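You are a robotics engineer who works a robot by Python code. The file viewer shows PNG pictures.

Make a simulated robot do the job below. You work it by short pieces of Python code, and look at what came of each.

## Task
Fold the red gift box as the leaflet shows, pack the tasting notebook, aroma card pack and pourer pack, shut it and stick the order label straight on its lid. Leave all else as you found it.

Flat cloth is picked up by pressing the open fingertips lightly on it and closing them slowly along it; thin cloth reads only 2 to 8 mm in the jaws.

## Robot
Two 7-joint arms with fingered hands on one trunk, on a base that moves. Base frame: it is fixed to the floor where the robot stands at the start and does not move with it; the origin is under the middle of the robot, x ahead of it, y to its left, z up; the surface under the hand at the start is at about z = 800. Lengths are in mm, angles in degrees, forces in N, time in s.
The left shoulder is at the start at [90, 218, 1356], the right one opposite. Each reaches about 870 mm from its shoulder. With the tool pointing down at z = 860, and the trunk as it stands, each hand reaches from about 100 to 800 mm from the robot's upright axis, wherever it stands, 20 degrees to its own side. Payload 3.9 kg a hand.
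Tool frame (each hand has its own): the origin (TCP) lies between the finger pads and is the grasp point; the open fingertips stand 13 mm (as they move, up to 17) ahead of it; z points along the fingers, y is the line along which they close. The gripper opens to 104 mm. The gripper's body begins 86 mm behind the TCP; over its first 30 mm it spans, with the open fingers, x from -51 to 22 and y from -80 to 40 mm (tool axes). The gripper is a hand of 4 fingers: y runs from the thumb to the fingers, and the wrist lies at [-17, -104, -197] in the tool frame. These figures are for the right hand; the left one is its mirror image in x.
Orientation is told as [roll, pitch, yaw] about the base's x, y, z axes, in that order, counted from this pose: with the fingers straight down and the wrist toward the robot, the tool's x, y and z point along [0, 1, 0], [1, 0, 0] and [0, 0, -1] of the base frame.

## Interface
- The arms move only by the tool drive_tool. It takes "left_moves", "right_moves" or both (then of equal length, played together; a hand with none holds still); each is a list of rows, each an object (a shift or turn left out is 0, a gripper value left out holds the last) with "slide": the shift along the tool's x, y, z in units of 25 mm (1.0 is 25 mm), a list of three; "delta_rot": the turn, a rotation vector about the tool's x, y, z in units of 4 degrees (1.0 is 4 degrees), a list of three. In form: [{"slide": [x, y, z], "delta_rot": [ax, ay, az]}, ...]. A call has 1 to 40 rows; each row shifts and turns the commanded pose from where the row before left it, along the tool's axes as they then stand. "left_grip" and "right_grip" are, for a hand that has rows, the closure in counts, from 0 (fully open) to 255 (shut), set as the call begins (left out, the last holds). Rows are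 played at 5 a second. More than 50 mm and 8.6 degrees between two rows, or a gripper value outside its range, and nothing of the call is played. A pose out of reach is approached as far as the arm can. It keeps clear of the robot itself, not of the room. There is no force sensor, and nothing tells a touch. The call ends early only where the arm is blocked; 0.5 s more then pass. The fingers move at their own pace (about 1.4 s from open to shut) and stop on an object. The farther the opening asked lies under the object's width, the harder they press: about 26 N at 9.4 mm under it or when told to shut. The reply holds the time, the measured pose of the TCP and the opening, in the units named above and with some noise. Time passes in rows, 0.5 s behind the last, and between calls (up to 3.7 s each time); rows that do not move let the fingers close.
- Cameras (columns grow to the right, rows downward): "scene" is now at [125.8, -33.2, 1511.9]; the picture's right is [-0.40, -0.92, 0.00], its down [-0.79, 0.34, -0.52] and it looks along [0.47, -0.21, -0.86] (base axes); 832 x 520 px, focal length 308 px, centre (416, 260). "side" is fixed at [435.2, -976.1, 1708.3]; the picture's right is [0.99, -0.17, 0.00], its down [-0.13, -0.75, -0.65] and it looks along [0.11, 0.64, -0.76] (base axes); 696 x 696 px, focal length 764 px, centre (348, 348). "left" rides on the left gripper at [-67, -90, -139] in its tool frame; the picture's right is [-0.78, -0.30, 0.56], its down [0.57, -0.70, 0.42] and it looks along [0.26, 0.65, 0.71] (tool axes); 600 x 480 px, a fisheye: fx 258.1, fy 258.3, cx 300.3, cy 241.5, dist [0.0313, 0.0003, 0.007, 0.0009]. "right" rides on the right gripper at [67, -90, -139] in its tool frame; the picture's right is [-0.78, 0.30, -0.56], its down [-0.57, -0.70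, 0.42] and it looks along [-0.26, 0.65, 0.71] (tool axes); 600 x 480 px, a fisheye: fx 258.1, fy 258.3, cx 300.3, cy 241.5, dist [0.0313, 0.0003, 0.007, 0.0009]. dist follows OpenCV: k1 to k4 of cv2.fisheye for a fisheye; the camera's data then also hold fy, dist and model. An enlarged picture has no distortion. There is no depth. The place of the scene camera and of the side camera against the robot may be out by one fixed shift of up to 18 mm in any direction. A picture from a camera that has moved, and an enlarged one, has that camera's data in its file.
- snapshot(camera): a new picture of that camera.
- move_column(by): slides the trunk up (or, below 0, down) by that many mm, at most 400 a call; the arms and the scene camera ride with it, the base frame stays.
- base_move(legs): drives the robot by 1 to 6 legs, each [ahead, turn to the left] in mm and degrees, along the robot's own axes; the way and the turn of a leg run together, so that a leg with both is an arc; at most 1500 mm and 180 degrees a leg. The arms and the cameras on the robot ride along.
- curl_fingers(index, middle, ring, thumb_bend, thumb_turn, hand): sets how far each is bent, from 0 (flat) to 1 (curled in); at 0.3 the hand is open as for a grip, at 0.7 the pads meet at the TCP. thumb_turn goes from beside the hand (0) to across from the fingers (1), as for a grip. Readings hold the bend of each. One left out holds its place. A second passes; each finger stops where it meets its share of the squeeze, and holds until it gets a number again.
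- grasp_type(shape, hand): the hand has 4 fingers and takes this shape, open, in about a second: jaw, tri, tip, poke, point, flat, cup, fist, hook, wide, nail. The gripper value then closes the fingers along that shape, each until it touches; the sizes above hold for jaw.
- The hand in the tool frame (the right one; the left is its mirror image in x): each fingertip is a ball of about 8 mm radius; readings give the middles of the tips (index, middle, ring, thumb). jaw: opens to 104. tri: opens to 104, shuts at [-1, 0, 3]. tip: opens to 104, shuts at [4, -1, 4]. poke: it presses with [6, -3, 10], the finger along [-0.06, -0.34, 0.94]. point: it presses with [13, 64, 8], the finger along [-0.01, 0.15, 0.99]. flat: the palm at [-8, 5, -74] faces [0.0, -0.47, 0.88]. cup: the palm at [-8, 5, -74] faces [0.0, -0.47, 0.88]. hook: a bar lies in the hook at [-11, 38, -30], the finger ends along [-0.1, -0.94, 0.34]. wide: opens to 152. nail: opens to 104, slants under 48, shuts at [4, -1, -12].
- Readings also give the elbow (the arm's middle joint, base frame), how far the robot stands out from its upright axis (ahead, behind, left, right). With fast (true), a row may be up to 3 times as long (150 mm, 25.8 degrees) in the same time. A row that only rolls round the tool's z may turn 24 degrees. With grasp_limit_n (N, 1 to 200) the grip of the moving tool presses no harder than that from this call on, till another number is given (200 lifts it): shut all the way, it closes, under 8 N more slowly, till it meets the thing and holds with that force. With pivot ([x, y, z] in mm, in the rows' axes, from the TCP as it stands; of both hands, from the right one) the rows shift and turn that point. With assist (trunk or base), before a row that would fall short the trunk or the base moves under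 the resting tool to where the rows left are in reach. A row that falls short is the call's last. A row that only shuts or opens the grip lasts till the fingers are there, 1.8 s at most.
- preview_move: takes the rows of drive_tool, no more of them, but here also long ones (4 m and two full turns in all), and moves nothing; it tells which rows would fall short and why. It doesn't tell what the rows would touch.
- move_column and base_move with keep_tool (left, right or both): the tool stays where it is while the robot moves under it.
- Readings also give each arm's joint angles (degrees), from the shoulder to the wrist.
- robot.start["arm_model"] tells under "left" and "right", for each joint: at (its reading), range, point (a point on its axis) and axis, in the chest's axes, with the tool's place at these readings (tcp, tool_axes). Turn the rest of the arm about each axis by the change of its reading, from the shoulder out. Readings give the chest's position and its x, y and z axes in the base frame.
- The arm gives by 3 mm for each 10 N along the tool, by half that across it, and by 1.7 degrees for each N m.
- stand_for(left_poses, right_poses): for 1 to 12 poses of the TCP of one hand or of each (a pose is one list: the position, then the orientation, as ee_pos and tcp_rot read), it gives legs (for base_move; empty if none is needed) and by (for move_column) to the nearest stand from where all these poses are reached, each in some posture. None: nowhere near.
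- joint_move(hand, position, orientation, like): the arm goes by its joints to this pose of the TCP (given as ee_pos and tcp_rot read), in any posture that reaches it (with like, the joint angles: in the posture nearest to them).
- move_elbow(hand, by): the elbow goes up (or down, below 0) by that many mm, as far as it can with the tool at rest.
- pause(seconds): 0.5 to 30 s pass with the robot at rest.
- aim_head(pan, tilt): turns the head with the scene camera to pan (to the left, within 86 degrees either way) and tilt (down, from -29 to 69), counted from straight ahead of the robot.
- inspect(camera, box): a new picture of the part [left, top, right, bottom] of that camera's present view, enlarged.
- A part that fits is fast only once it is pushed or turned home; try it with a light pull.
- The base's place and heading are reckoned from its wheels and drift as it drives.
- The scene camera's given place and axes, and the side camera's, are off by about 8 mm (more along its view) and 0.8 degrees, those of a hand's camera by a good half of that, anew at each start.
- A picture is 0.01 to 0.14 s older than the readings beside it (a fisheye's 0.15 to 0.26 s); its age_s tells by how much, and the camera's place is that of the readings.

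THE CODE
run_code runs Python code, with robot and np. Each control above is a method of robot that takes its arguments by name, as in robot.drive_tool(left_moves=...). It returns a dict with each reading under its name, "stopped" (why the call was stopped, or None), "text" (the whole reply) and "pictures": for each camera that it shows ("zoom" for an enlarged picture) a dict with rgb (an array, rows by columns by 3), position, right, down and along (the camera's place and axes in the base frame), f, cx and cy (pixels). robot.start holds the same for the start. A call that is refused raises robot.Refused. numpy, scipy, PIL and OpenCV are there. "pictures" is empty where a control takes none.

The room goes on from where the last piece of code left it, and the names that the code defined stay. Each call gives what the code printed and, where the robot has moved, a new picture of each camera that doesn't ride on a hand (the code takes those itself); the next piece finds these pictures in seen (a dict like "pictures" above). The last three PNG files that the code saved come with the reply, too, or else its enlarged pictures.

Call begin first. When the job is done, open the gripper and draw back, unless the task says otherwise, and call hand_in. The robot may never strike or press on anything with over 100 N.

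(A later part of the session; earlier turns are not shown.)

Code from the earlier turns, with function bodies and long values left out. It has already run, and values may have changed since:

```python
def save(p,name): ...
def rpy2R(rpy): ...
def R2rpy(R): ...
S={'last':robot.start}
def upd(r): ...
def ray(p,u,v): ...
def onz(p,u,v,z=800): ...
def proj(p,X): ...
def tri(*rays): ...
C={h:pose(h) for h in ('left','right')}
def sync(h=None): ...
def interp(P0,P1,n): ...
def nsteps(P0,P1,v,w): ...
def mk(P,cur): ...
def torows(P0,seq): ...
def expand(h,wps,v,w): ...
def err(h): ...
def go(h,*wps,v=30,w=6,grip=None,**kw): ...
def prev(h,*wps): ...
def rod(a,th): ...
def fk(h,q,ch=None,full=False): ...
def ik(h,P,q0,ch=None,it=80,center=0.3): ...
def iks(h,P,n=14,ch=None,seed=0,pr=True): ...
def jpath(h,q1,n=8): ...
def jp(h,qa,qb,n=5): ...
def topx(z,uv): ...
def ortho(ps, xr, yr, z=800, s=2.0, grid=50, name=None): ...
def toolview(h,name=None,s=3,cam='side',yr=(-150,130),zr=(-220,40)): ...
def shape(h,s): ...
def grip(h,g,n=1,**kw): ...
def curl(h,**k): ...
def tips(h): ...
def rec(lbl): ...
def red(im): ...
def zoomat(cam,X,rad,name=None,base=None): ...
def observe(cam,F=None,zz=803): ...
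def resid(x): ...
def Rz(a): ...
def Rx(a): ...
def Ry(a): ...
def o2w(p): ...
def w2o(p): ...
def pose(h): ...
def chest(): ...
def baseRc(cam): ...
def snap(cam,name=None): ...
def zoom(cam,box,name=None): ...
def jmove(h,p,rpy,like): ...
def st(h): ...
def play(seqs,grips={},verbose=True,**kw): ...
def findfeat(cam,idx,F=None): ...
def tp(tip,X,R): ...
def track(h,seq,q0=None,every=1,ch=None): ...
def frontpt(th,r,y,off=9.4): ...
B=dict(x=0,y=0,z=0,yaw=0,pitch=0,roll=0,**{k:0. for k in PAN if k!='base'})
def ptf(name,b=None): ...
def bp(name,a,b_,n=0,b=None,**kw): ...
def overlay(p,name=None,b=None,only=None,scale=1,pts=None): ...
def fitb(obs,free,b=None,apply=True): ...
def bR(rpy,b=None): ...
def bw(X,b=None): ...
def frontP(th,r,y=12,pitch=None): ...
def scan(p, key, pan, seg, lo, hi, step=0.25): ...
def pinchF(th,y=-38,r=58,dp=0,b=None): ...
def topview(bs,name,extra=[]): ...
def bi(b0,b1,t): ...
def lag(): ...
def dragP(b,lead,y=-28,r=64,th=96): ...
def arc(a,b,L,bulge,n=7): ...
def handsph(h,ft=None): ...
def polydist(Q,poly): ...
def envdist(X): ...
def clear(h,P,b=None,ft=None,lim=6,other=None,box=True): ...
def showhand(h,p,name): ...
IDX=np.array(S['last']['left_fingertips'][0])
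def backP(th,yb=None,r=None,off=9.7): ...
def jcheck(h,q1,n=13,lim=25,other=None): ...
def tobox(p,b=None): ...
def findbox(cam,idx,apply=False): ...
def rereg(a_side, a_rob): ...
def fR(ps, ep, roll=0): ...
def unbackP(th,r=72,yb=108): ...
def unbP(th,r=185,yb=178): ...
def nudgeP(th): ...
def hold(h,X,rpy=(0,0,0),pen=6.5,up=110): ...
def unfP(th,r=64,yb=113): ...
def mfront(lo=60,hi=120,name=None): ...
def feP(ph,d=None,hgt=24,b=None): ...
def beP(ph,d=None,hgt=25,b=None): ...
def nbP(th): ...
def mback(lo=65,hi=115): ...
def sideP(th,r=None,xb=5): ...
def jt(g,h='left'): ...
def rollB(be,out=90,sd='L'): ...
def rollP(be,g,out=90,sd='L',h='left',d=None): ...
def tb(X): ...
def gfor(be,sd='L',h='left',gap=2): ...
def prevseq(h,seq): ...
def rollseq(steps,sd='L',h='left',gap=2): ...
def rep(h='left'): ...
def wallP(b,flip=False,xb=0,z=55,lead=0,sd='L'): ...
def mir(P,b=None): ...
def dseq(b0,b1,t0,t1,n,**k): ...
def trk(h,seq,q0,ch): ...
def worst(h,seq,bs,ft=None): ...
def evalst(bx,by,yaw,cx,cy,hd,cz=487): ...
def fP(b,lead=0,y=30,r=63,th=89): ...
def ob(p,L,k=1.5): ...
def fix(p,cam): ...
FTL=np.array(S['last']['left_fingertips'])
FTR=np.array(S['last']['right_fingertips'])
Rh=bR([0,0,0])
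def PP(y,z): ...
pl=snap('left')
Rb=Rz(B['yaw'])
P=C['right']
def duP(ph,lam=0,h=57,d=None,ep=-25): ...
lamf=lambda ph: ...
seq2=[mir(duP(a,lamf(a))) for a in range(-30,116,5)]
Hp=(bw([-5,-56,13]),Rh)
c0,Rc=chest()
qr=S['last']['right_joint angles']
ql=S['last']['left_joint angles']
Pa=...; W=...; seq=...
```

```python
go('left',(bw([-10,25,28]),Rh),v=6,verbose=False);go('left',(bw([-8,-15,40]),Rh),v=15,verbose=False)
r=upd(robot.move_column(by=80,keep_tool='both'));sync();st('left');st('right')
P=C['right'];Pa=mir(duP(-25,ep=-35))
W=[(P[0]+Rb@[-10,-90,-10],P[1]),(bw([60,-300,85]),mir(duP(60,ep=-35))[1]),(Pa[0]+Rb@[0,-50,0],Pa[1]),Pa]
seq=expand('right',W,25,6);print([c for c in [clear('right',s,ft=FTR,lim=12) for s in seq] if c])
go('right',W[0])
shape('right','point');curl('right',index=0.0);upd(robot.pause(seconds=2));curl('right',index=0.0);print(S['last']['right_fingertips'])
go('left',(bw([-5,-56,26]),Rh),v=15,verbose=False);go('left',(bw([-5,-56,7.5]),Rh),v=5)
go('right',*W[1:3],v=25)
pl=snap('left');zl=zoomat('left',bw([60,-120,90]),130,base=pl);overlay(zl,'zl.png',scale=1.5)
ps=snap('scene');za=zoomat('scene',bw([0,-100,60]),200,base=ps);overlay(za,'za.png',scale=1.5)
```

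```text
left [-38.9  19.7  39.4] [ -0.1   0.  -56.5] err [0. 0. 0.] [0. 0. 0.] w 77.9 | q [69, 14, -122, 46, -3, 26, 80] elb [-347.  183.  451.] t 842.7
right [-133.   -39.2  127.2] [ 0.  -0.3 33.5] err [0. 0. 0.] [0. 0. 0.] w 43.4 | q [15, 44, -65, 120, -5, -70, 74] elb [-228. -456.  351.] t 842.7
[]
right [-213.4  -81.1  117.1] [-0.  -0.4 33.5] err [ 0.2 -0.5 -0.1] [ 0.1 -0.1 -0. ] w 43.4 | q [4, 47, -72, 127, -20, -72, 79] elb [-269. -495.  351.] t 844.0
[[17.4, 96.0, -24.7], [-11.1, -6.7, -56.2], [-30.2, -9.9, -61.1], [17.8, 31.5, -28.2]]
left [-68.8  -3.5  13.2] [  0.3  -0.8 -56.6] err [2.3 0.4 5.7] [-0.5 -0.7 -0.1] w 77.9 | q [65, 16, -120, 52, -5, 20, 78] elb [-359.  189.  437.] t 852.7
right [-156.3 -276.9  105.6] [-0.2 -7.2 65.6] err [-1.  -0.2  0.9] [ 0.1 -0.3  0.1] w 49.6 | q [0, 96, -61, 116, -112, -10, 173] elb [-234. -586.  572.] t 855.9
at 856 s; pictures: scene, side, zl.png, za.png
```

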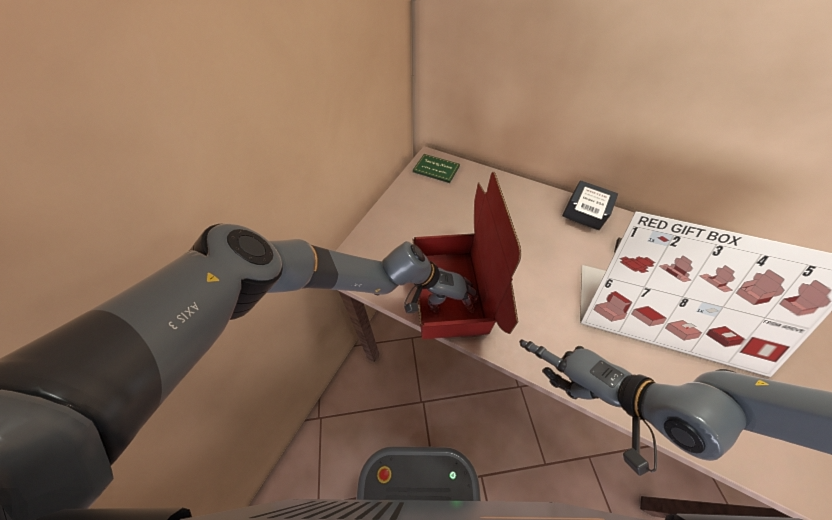

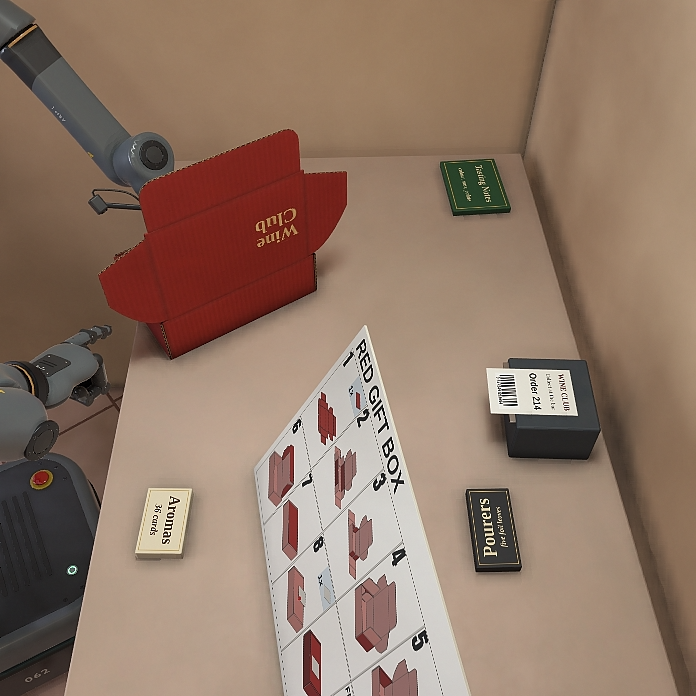

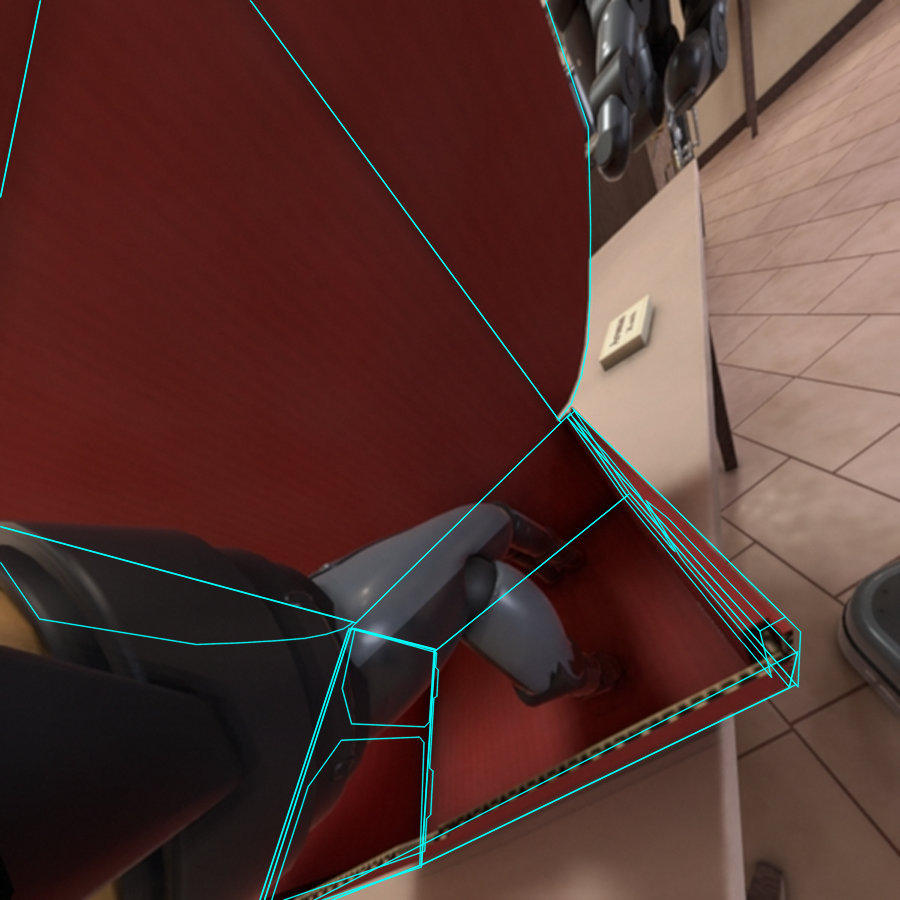

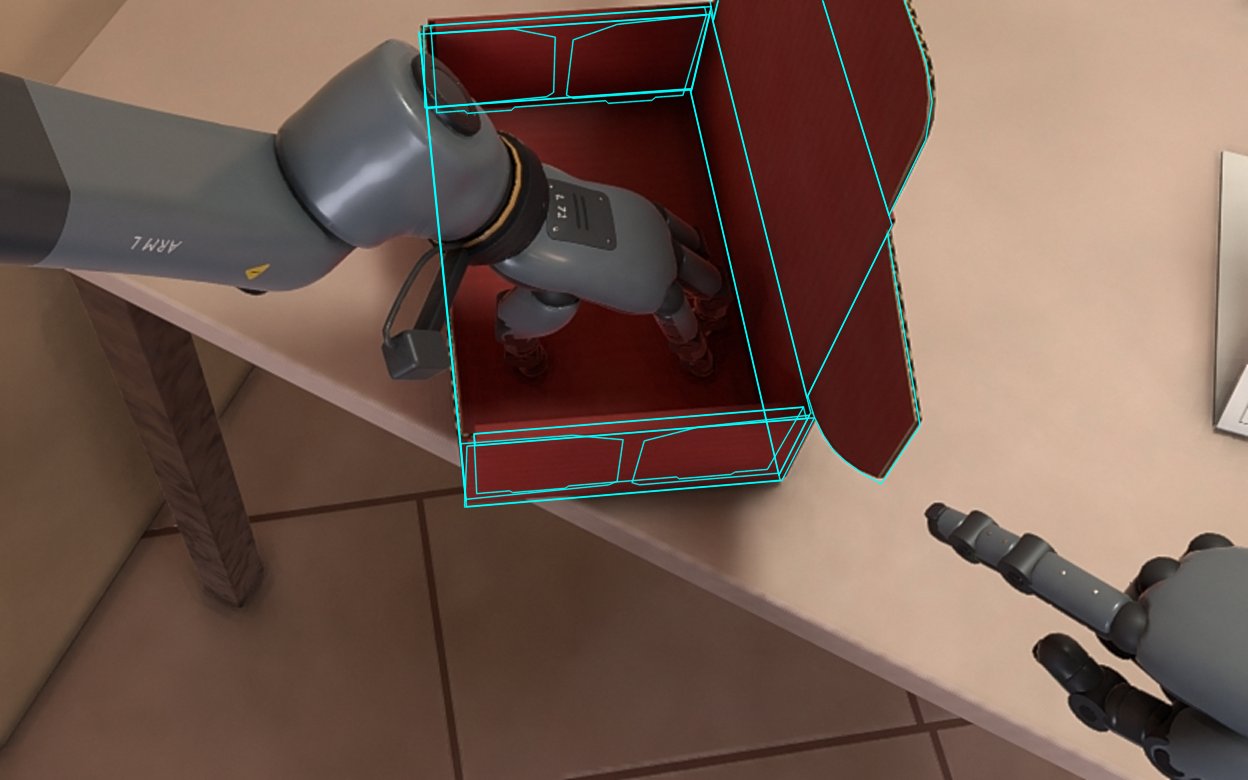

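```python
DP=lambda a,lam=None: mir(duP(a,lamf(a) if lam is None else lam,ep=-35))
seq=expand('right',[Pa],20,6)
prevseq('right',seq+[DP(a) for a in range(-20,116,5)])
play({'right':seq})
play({'right':[DP(a) for a in range(-20,41,5)]})
z2=zoomat('side',bw([60,-120,180]),150);overlay(z2,'z2o.png',b=dict(B,duR=40,lid=10),only=['duR','lid','back','tuck'])
ps=snap('scene');za=zoomat('scene',bw([50,-120,150]),130,base=ps);overlay(za,'za.png',b=dict(B,duR=40,lid=10),only=['duR','lid','back','tuck','base'])
```

```text
['every row is in reach', 'right fingertips at the last pose, as now bent (base frame): [[288.0, -139.0, 942.0], [203.0, -208.0, 961.0], [207.0, -227.0, 965.0], [228.0, -165.0, 937.0]]']
right [-113.7 -249.   106.9] [-0.1 -7.1 65.4] err [-0.1  0.1  2.2] [ 0.  -0.1 -0.1] w 49.6 | q [34, 94, -92, 112, -105, -10, 173] elb [-196. -557.  571.] t 857.2
right [-167.  -197.4   99.5] [ 0.3 -6.7 55.8] err [-2.  -1.1 -0.4] [-0.1  0.4 -0.3] w 54.8 | q [27, 85, -97, 122, -49, -31, 116] elb [-191. -552.  525.] t 860.3
at 860 s; pictures: scene, side, z2o.png, za.png
```

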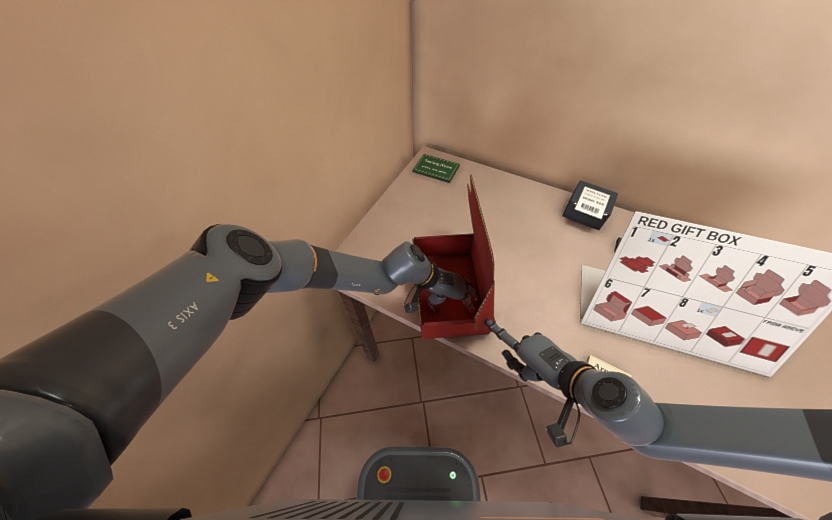

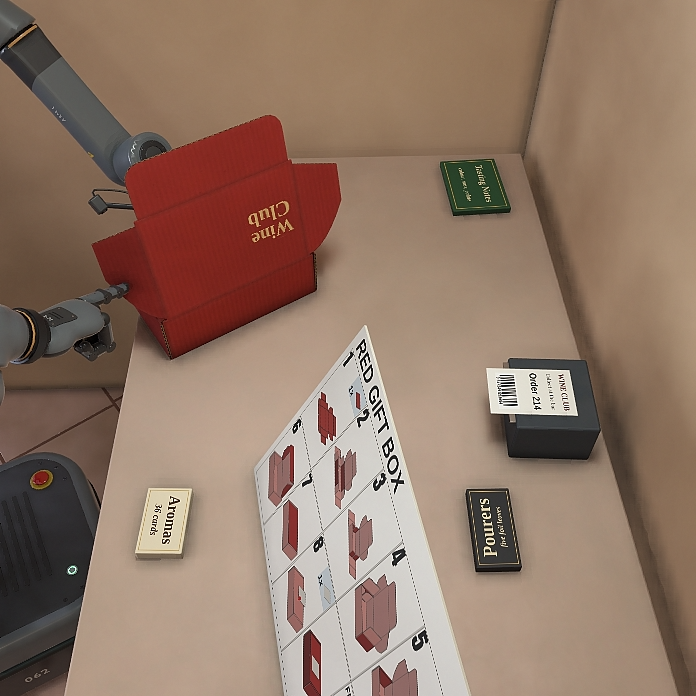

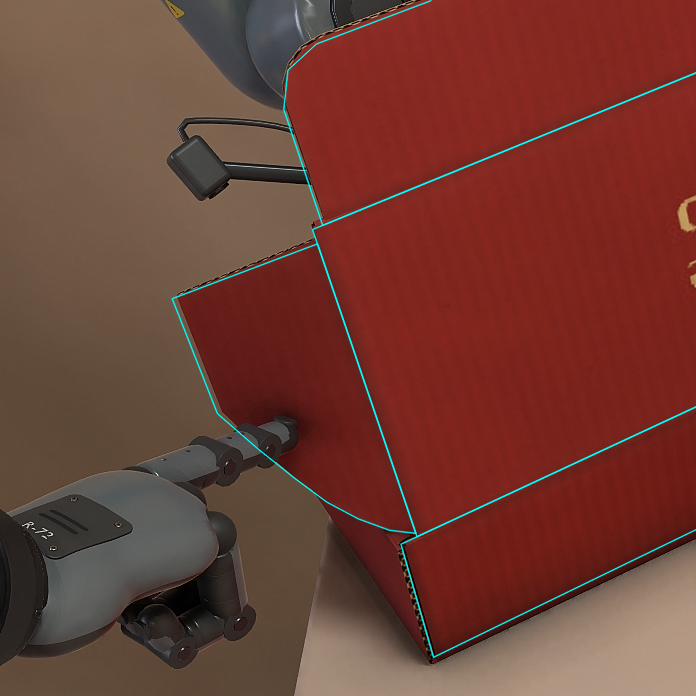

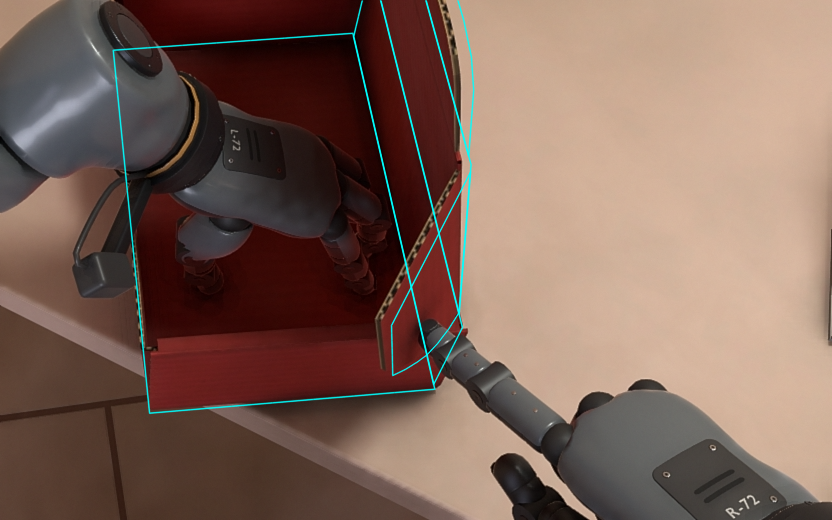

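```python
play({'right':[DP(a) for a in range(45,86,5)]});assert np.linalg.norm(err('right')[0])<5
play({'right':[DP(a) for a in (90,95,100,105,110,113)]})
ps=snap('scene');za=zoomat('scene',bw([50,-120,150]),130,base=ps);overlay(za,'za.png',b=dict(B,duR=120,lid=0),only=['duR','lid','back','tuck','base'])
upd(robot.pause(seconds=4))
play({'right':[DP(a,0) for a in (105,95,85,75,65)]})
upd(robot.pause(seconds=1))
ps=snap('scene');za=zoomat('scene',bw([50,-120,150]),130,base=ps);overlay(za,'za2.png',b=dict(B,duR=90,lid=0),only=['duR','lid','back','tuck','base'])
```

```text
right [-169.3 -157.4  104.6] [ 0.2 -7.1 43.3] err [-0.9 -0.1  0.8] [0.2 0.1 0.1] w 45.8 | q [28, 75, -99, 125, -34, -50, 110] elb [-178. -531.  486.] t 862.6
right [-161.4 -132.1  106. ] [-0.1 -7.  34.1] err [-0.9  1.9  1.3] [-0.1 -0.1  0.2] w 54.4 | q [29, 67, -97, 125, -26, -62, 109] elb [-174. -508.  457.] t 864.5
right [-167.8 -178.9  106.3] [ 0.2 -7.  49.8] err [-1.1  0.1  1.6] [ 0.1  0.2 -0. ] w 50.2 | q [29, 81, -100, 125, -41, -40, 112] elb [-184. -546.  507.] t 870.6
at 872 s; pictures: scene, side, za.png, za2.png
```

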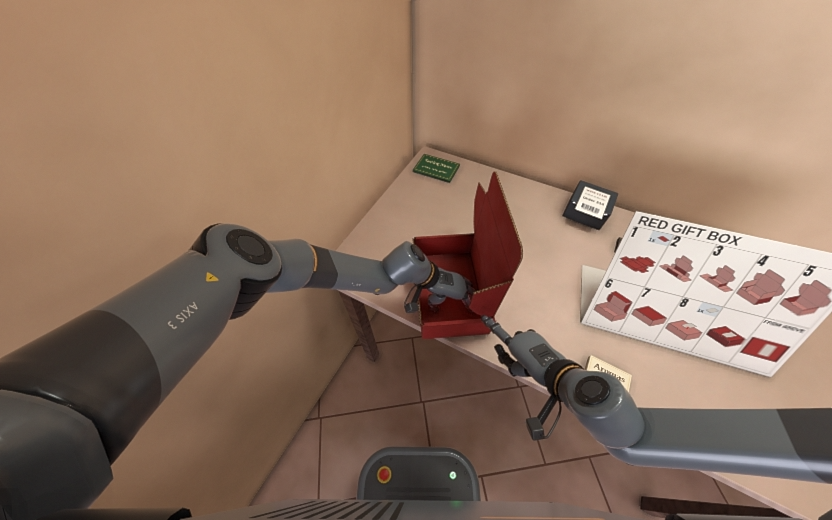

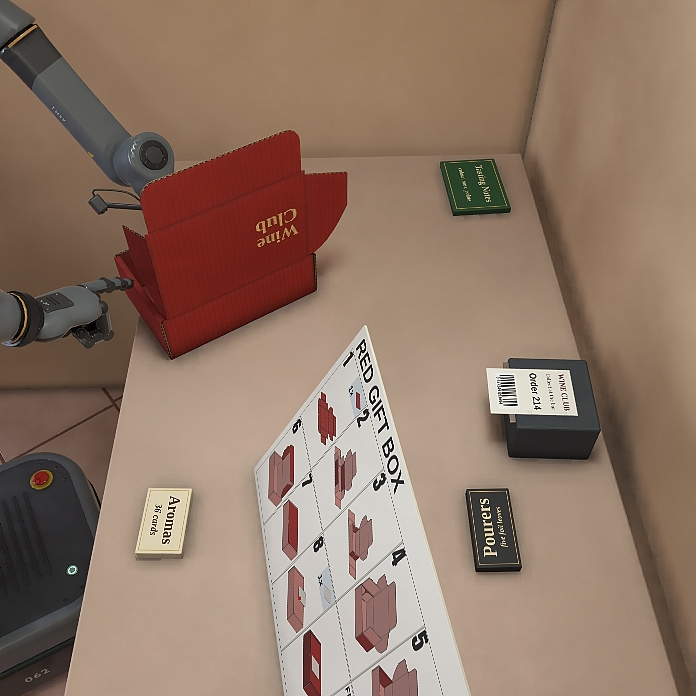

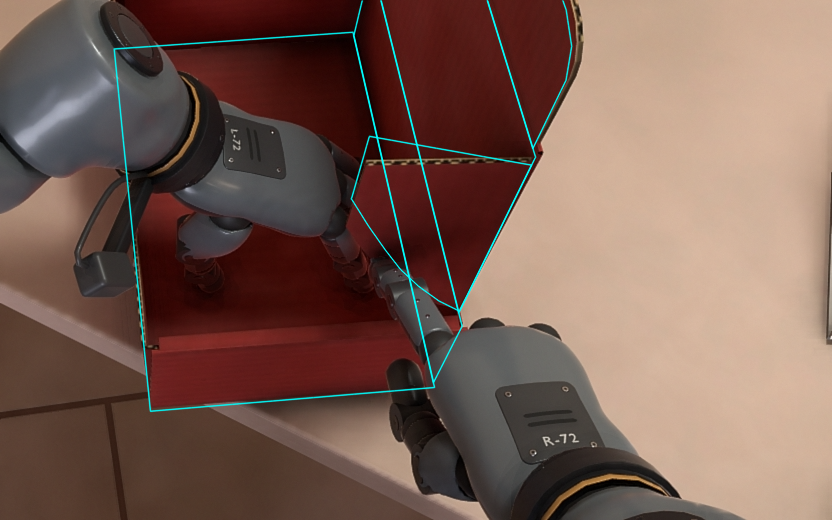

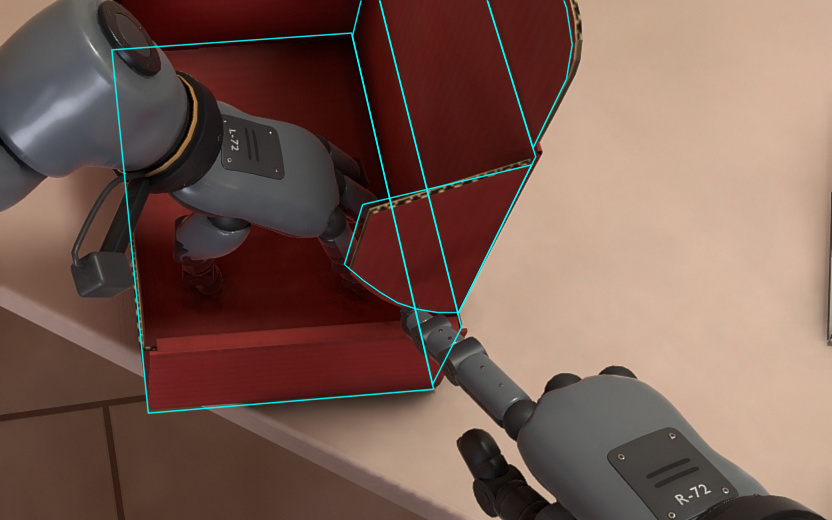

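```python
DH=lambda a: mir(duP(a,0,h=85,d=50,ep=-30))
go('right',DH(65),v=15,verbose=False)
play({'right':[DH(a) for a in (75,85,92,99,105,110,114)]})
ps=snap('scene');za=zoomat('scene',bw([50,-120,150]),130,base=ps);overlay(za,'za.png',b=dict(B,duR=120,lid=-1),only=['duR','lid','back','tuck','base'])
upd(robot.pause(seconds=3))
play({'right':[DH(a) for a in (105,95,85,75,65)]})
upd(robot.pause(seconds=1))
ps=snap('scene');za=zoomat('scene',bw([50,-120,150]),130,base=ps);overlay(za,'za2.png',b=dict(B,duR=90,lid=-1),only=['duR','lid','back','tuck','base'])
```

```text
right [-158.7 -129.6  125.2] [  0.  -12.3  33.6] err [-1.2 -0.3  0.4] [ 0.2 -0.3  0.1] w 50.5 | q [27, 69, -96, 127, -32, -64, 111] elb [-177. -516.  455.] t 874.5
right [-168.3 -174.9  125.5] [ -0.1 -12.1  49.9] err [-1.2 -0.1  0.7] [ 0.  -0.1  0. ] w 50.1 | q [26, 83, -97, 126, -49, -42, 116] elb [-190. -551.  516.] t 879.3
at 880 s; pictures: scene, side, za.png, za2.png
```

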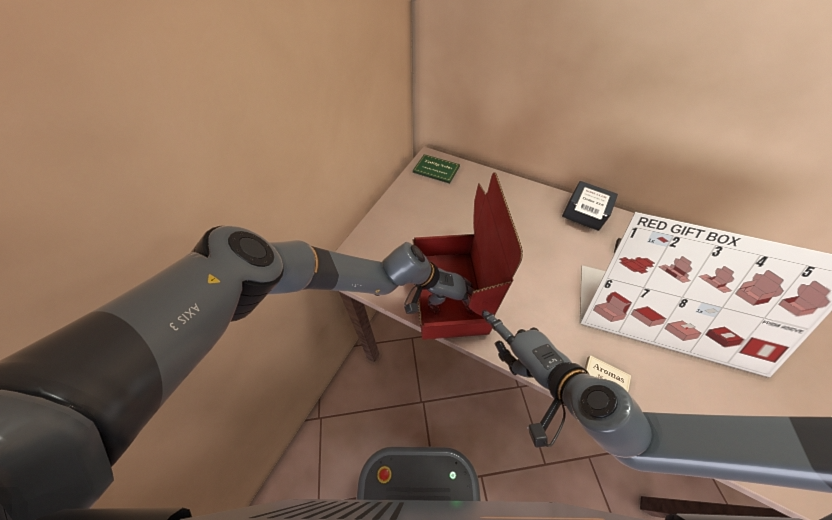

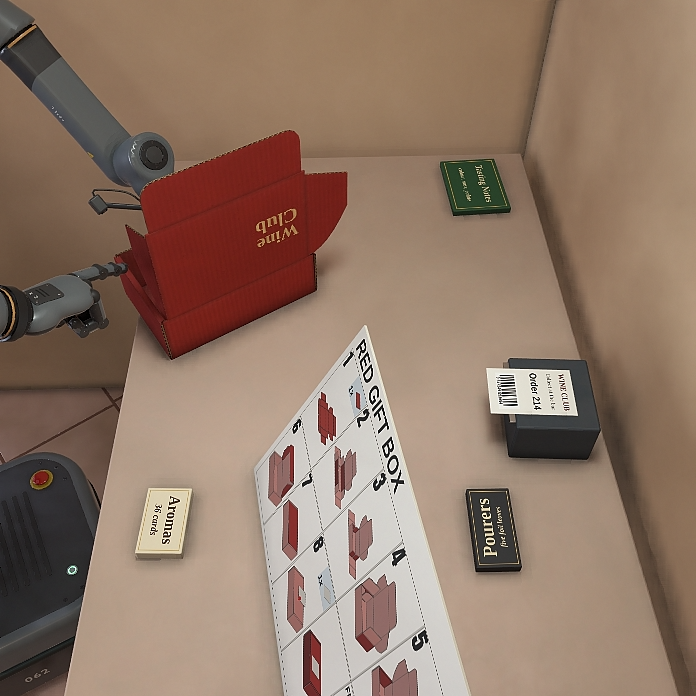

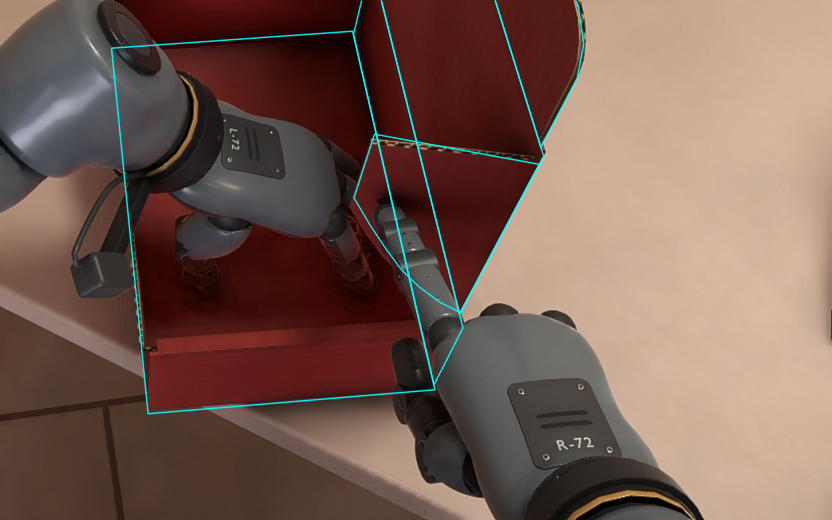

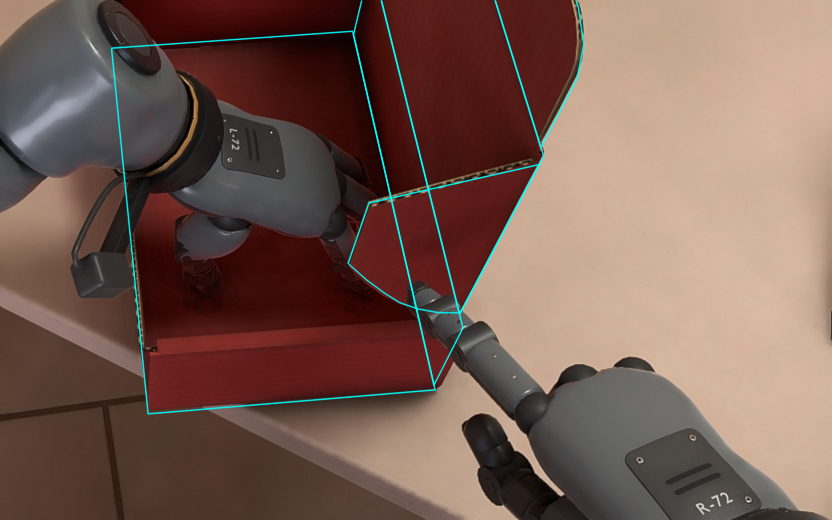

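```python
B.update(duR=89.5,lid=-1);Bsave=dict(B)
ql=S['last']['left_joint angles'];qr=S['last']['right_joint angles']
for bx,by,yaw,cx,cy,hd in [(10,-10,0,-470,-177,0),(10,-20,15,-552,-177,0),(10,-20,25,-552,-177,0),(10,-20,15,-470,-177,0)]:
    B.update(x=bx,y=by,yaw=yaw);ch=(np.array([cx,cy,520.]),Rz(hd))
    sq=[duP(a,lamf(a),ep=-30,h=62) for a in range(-25,116,10)]
    print(bx,by,yaw,cx,trk('left',sq,ql,ch),worst('left',sq,[B]*99,FTR*[-1,1,1]),trk('right',[(bw([-5,56,z]),bR([0,0,0])) for z in (130,13)],[15,50,-60,120,0,-65,70],ch))
B.update(Bsave)
b1=dict(B,x=10,y=-20,yaw=22)
sq=[wallP(bi(B,b1,t),sd='R',xb=-45,z=56) for t in np.linspace(0,1,11)]
track('right',[(sq[0][0]+[0,0,70],sq[0][1])]+sq,every=3)
FT3=np.array([[9.8,33.3,3.4],[-11.1,33.8,4.4],[-30.5,-6.7,-54.3],[-0.6,-36.1,4.0]])
print([clear('right',(sq[0][0]+[0,0,z],sq[0][1]),ft=FT3,lim=8) for z in (70,35,0)],worst('right',sq,[B]*99,FT3))
```

```text
10 -10 0 -470 ('e521 mg0', [53, 63, -100, 46, -11, 74, 49], 'elb y', np.float64(80.0), np.float64(264.0), 'z', np.float64(248.0)) {} ('e0 mg9', [44, -14, -85, 49, 4, -67, 95], 'elb y', np.float64(-307.0), np.float64(-278.0), 'z', np.float64(316.0))
10 -20 15 -552 ('e497 mg0', [52, 66, -98, 52, -5, 61, 56], 'elb y', np.float64(85.0), np.float64(272.0), 'z', np.float64(248.0)) {'wrist/wall': 7} ('e0 mg12', [50, -11, -84, 42, 13, -49, 78], 'elb y', np.float64(-331.0), np.float64(-286.0), 'z', np.float64(335.0))
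10 -20 25 -552 ('e484 mg0', [20, 68, -47, 65, -39, 54, 76], 'elb y', np.float64(140.0), np.float64(334.0), 'z', np.float64(289.0)) {'wrist/wall': -12} ('e0 mg17', [48, -6, -82, 50, 13, -46, 68], 'elb y', np.float64(-353.0), np.float64(-313.0), 'z', np.float64(326.0))
10 -20 15 -470 ('e297 mg0', [32, 79, -75, 73, -19, 54, 59], 'elb y', np.float64(136.0), np.float64(315.0), 'z', np.float64(294.0)) {'wrist/wall': 7} ('e0 mg18', [40, -5, -83, 63, 1, -62, 82], 'elb y', np.float64(-348.0), np.float64(-327.0), 'z', np.float64(297.0))
0 [ 36.  47. -85. 118.   1. -72.  92.] e0 mg26 el [-155. -412.  398.] wr [-231.  -82.  323.]
3 [ 23.  51. -78. 109.  -5. -47.  75.] e0 mg35 el [-193. -464.  384.] wr [-188. -143.  253.]
6 [ 29.  65. -82. 108.  13. -21.  47.] e0 mg36 el [-167. -494.  446.] wr [-102. -212.  253.]
9 [  70.   62. -128.   95.   39.   13.   27.] e0 mg19 el [ -96. -415.  544.] wr [   1. -245.  253.]
11 [  70.   55. -132.   73.   14.   35.   44.] e0 mg15 el [ -91. -385.  529.] wr [  71. -246.  253.]
[{}, {}, {'ring/outR': 4, 'ring/spR': 3, 'ring/inR': 3}] {}
at 880 s; pictures: none, as the robot has not moved
```

```python
def best(h,sq,ch,n=10,show=2):
    out=[]
    for q,mg,pts in iks(h,sq[0],n=n,ch=ch,pr=False):
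        out.append(trk(h,sq,q,ch)+(q.round().astype(int).tolist(),))
    out.sort(key=lambda o:(float(o[0].split()[0][1:])>2,-float(o[0].split()[1][2:])))
    return out[:show]
for bx,by,cx,cz in [(50,-70,-270,470),(20,-70,-300,470)]:
    B.update(x=bx,y=by,yaw=0);ch=(np.array([cx,-177,cz*1.]),Rz(0))
    sq=[duP(a,lamf(a),ep=-30,h=62) for a in range(-25,116,10)]
    print(bx,by,cx,'flap',best('left',sq,ch))
    for hy,X in ((0,[-5,56]),(40,[-15,45]),(70,[-25,35])):
        sq=[(bw([X[0],X[1],z]),bR([0,0,hy])) for z in (130,70,13)]
        print(' hold',hy,best('right',sq,ch,show=1),{k:v for k,v in clear('right',sq[-1],b=dict(B,duL=120,lid=10),ft=FTL*[-1,1,1],lim=12).items() if 'base' not in k and 'table' not in k})
    sq=[mk(([430,280,z],[0,0,3]),None) for z in (100,12)]
    print(' notebook',best('left',sq,ch,show=1))
    sq=[(bw([0,0,z]),bR([0,0,0])) for z in (140,15)]
    print(' place',best('left',sq,ch,show=1),best('right',sq,ch,show=1))
B.update(Bsave)
```

```text
50 -70 -270 flap [('e0 mg21', [17, 94, -61, 100, -28, 54, 59], 'elb y', np.float64(260.0), np.float64(334.0), 'z', np.float64(403.0), [50, 61, -74, 50, -47, 95, 45]), ('e0 mg13', [-13, 71, -3, 114, 115, -70, -82], 'elb y', np.float64(259.0), np.float64(321.0), 'z', np.float64(362.0), [38, 58, -39, 69, 115, -101, -109])]
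 hold 0 [('e0 mg10', [-4, -7, -73, 88, -41, -81, 73], 'elb y', np.float64(-338.0), np.float64(-308.0), 'z', np.float64(186.0), [-4, -12, -74, 101, -42, -97, 62])] {}
 hold 40 [('e0 mg23', [12, 14, -80, 105, -13, -68, 49], 'elb y', np.float64(-437.0), np.float64(-418.0), 'z', np.float64(190.0), [15, 9, -76, 120, -9, -87, 42])] {}
 hold 70 [('e0 mg16', [80, 18, -107, 103, -148, 35, -115], 'elb y', np.float64(-398.0), np.float64(-390.0), 'z', np.float64(424.0), [98, 26, -102, 116, -132, 36, -115])] {'wrist/duR': 12}
 notebook [('e0 mg41', [39, 40, -32, 43, 54, -37, 2], 'elb y', np.float64(196.0), np.float64(236.0), 'z', np.float64(315.0), [35, 47, -24, 62, 49, -50, 9])]
 place [] [('e0 mg16', [102, -7, -117, 96, -126, 68, -38], 'elb y', np.float64(-282.0), np.float64(-247.0), 'z', np.float64(488.0), [117, 7, -106, 111, -113, 70, -44])]
20 -70 -300 flap [('e0 mg21', [17, 94, -61, 100, -28, 54, 59], 'elb y', np.float64(260.0), np.float64(334.0), 'z', np.float64(403.0), [50, 61, -74, 50, -47, 95, 45]), ('e0 mg13', [-13, 71, -3, 114, 115, -70, -82], 'elb y', np.float64(259.0), np.float64(321.0), 'z', np.float64(362.0), [38, 58, -39, 69, 115, -101, -109])]
 hold 0 [('e0 mg10', [-4, -7, -73, 88, -41, -81, 73], 'elb y', np.float64(-338.0), np.float64(-308.0), 'z', np.float64(186.0), [-4, -12, -74, 101, -42, -97, 62])] {}
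 hold 40 [('e0 mg23', [12, 14, -80, 105, -13, -68, 49], 'elb y', np.float64(-437.0), np.float64(-418.0), 'z', np.float64(190.0), [15, 9, -76, 120, -9, -87, 42])] {}
 hold 70 [('e0 mg16', [80, 18, -107, 103, -148, 35, -115], 'elb y', np.float64(-398.0), np.float64(-390.0), 'z', np.float64(424.0), [98, 26, -102, 116, -132, 36, -115])] {'wrist/duR': 12}
 notebook [('e10 mg25', [54, 39, -67, 27, 89, -28, -4], 'elb y', np.float64(169.0), np.float64(203.0), 'z', np.float64(341.0), [43, 42, -24, 48, 50, -49, 2])]
 place [] [('e0 mg16', [102, -7, -117, 96, -126, 68, -38], 'elb y', np.float64(-282.0), np.float64(-247.0), 'z', np.float64(488.0), [117, 7, -106, 111, -113, 70, -44])]
at 880 s; pictures: none, as the robot has not moved
```

```python
Rb=Rz(B['yaw']);P=C['right']
go('right',(P[0]+Rb@[-20,-40,0],P[1]),v=20,verbose=False)
W=[(bw([-8,-50,26]),Rh),(bw([-15,-20,135]),Rh),([-130,200,150],[0,0,-45])]
seq=expand('left',W,25,6);print([c for c in [clear('left',s,ft=FTL,lim=8) for s in seq[2:]] if c]);track('left',seq,every=4)
go('left',W[0],v=6,verbose=False);go('left',*W[1:],v=25)
shape('right','tri');grip('right',120)
Pw=wallP(B,sd='R',xb=-45,z=56)
W=[(bw([-45,-200,135]),Pw[1]),(Pw[0]+[0,0,70],Pw[1])]
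seq=expand('right',W,25,6);FT3=np.array(S['last']['right_fingertips']);print(FT3,[c for c in [clear('right',s,ft=FT3,lim=8) for s in seq] if c]);prevseq('right',seq)
```

```text
[]
0 [  67.   18. -119.   54.  -10.   20.   83.] e0 mg28 el [-358.  195.  447.] wr [-111.   98.  223.]
4 [  75.   27. -113.   64.  -27.   25.  100.] e0 mg34 el [-357.  231.  502.] wr [-94. 116. 310.]
8 [  72.   41. -105.   73.  -39.   27.  106.] e0 mg42 el [-405.  283.  516.] wr [-129.  183.  337.]
12 [ 64.  55. -96.  78. -45.  31. 106.] e0 mg51 el [-473.  322.  514.] wr [-179.  265.  345.]
13 [ 61.  58. -93.  78. -46.  32. 105.] e0 mg54 el [-490.  328.  514.] wr [-192.  286.  347.]
left [-130.4  198.5  148.7] [  0.   -0.1 -45. ] err [-0.4 -1.5 -1.3] [-0.1 -0.1 -0. ] w 77.8 | q [78, 56, -121, 85, -10, 22, 82] elb [-457.  322.  569.] t 885.7
[[  9.8  35.7   3.7]
 [-11.4  35.1   3.8]
 [-30.2  -7.4 -53.9]
 [ -0.2 -36.1   3.2]] [{'palm/duR': 8}]
['every row is in reach', 'right fingertips at the last pose, as now bent (base frame): [[265.0, -49.0, 923.0], [273.0, -68.0, 923.0], [243.0, -103.0, 981.0], [204.0, -88.0, 924.0]]']
at 889 s; pictures: scene, side
```

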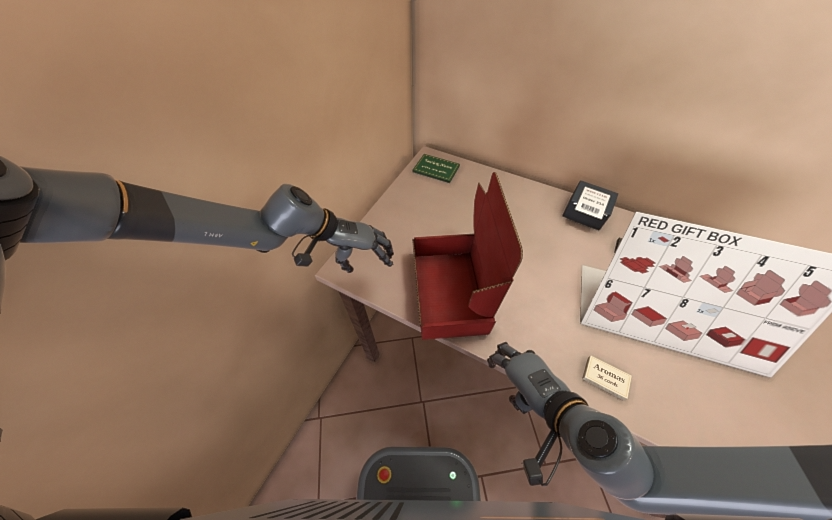

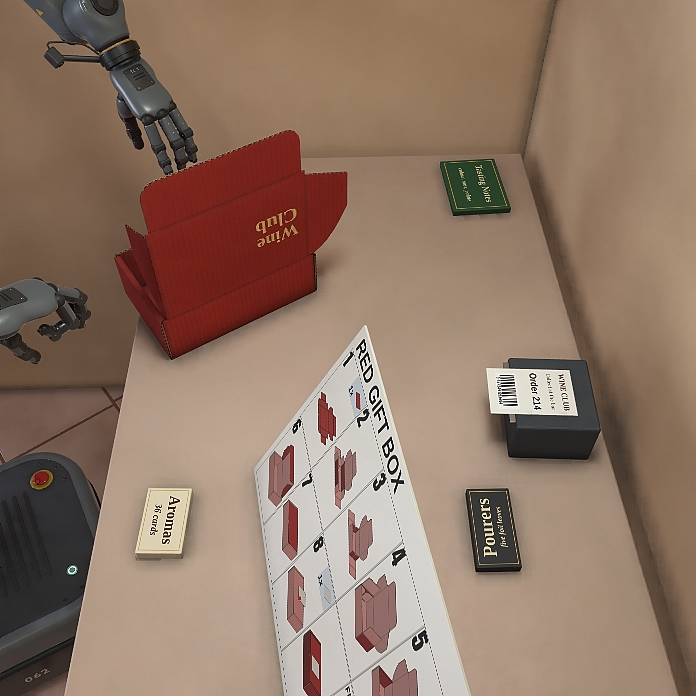

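```python
play({'right':seq})
go('right',Pw,v=15);grip('right',255);rep('right')
B0=dict(B);b1=dict(B,x=50,y=-70,yaw=0)
sq=[wallP(bi(B0,b1,t),sd='R',xb=-45,z=56,lead=5*min(1,5*t)) for t in np.linspace(0,1,27)[1:]]
prevseq('right',sq);print(worst('right',sq,[B]*99,FT3))
play({'right':sq});B.update(b1)
upd(robot.pause(seconds=1))
ps=snap('scene');zs=zoomat('scene',bw([0,0,100]),260,base=ps);overlay(zs,'zo.png',scale=1.5)
```

```text
right [-153.5  -10.   127.9] [ 0.1  0.2 33.5] err [-0.7  0.   1.9] [-0.   0.2 -0. ] w 54.9 | q [38, 47, -88, 119, 2, -72, 94] elb [-146. -410.  407.] t 891.4
right [-154.3   -8.2   56.2] [ 0.1  0.2 33.5] err [-1.5  1.8  0.2] [-0.   0.2 -0. ] w 54.9 | q [35, 42, -91, 106, -5, -65, 98] elb [-166. -396.  380.] t 892.7
w 5.7 [ -37.  -117.7   52.5] [ -46.1 -138.9   53.3] err [-1.6  1.7  0.4]
['every row is in reach', 'right fingertips at the last pose, as now bent (base frame): [[356.0, -272.0, 853.0], [375.0, -273.0, 853.0], [393.0, -291.0, 912.0], [363.0, -293.0, 854.0]]']
{}
right [   3.6 -197.2   54.8] [-0.1 -0.1 94.6] err [-1.4  0.3 -1.2] [ 0.1 -0.1 -0.4] w 4.4 | q [48, 70, -103, 82, -11, 24, 64] elb [-128. -476.  505.] t 900.7
at 902 s; pictures: scene, side, zo.png
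```

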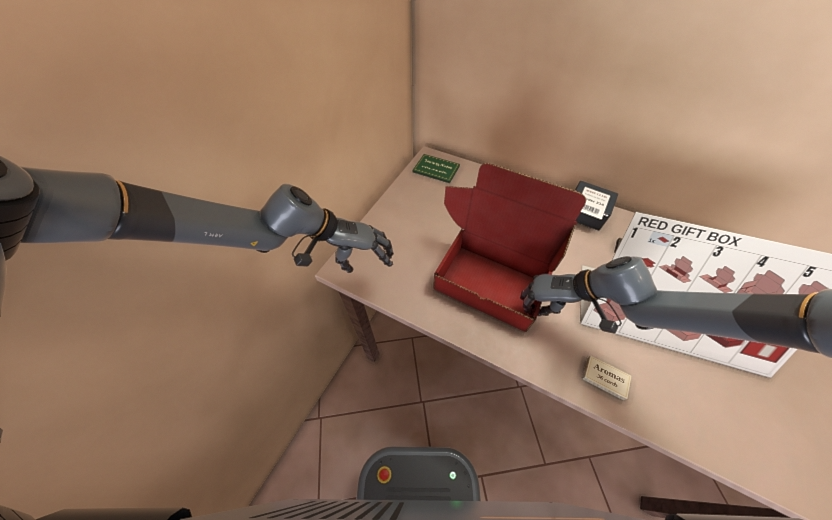

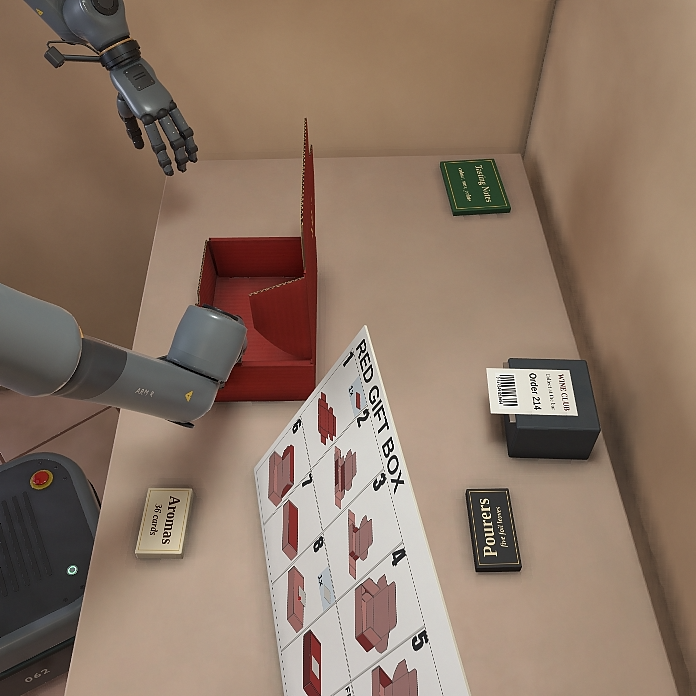

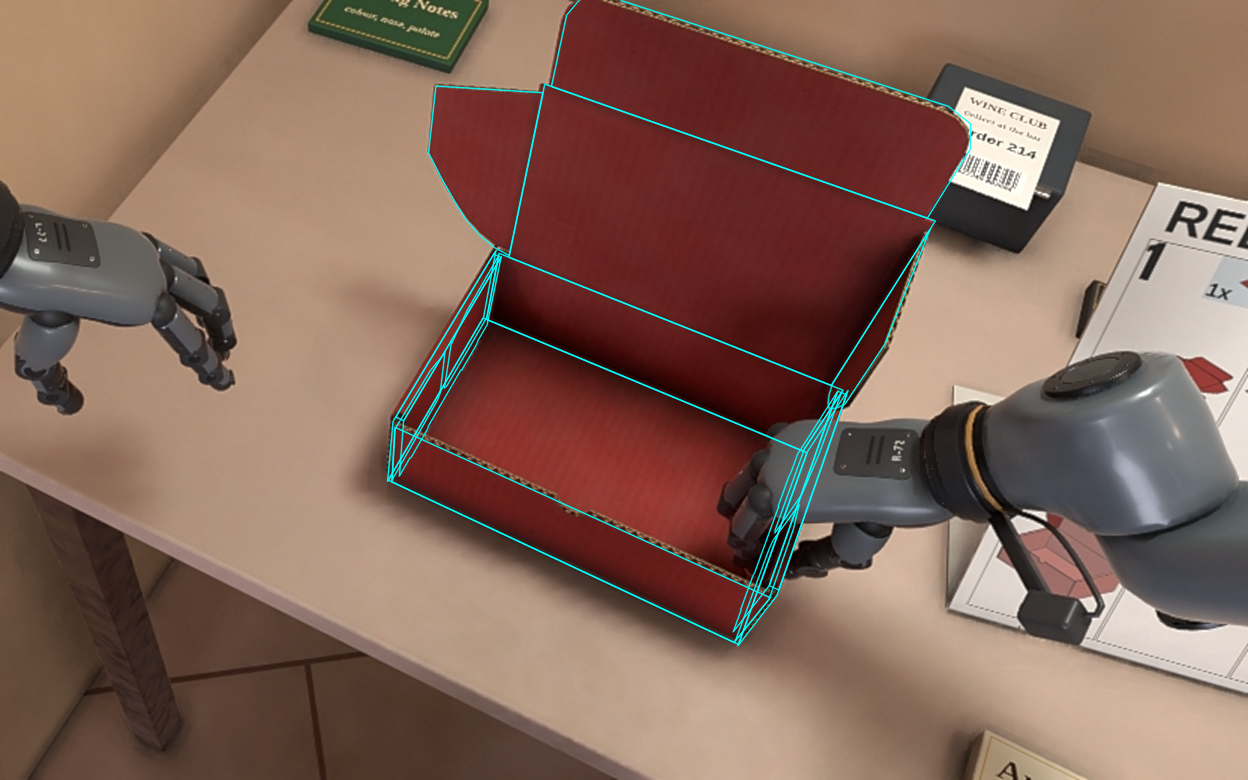

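```python
grip('right',120)
P=C['right'];go('right',(P[0]+[-5,0,75],P[1]),v=15)
ps=snap('scene');pd=snap('side')
zn=zoomat('side',[430,280,10],100,'zn.png',base=pd);zp=zoomat('side',[370,-415,10],90,'zp.png',base=pd);zd=zoomat('side',[450,-200,60],110,'zd.png',base=pd)
zaro=zoomat('side',[-50,-400,10],80,base=pd)
zn2=zoomat('scene',[430,280,10],110,base=ps);zd2=zoomat('scene',[450,-200,60],110,base=ps);zaro2=zoomat('scene',[-50,-400,10],80,base=ps)
```

```text
right [  -1.2 -198.4  132. ] [-0.3  0.  94.9] err [-1.2 -0.9  1. ] [ 0.  -0.3 -0.1] w 53.8 | q [59, 81, -108, 94, -18, 24, 73] elb [-134. -498.  563.] t 905.1
at 905 s; pictures: scene, side, zn.png, zp.png, zd.png
```

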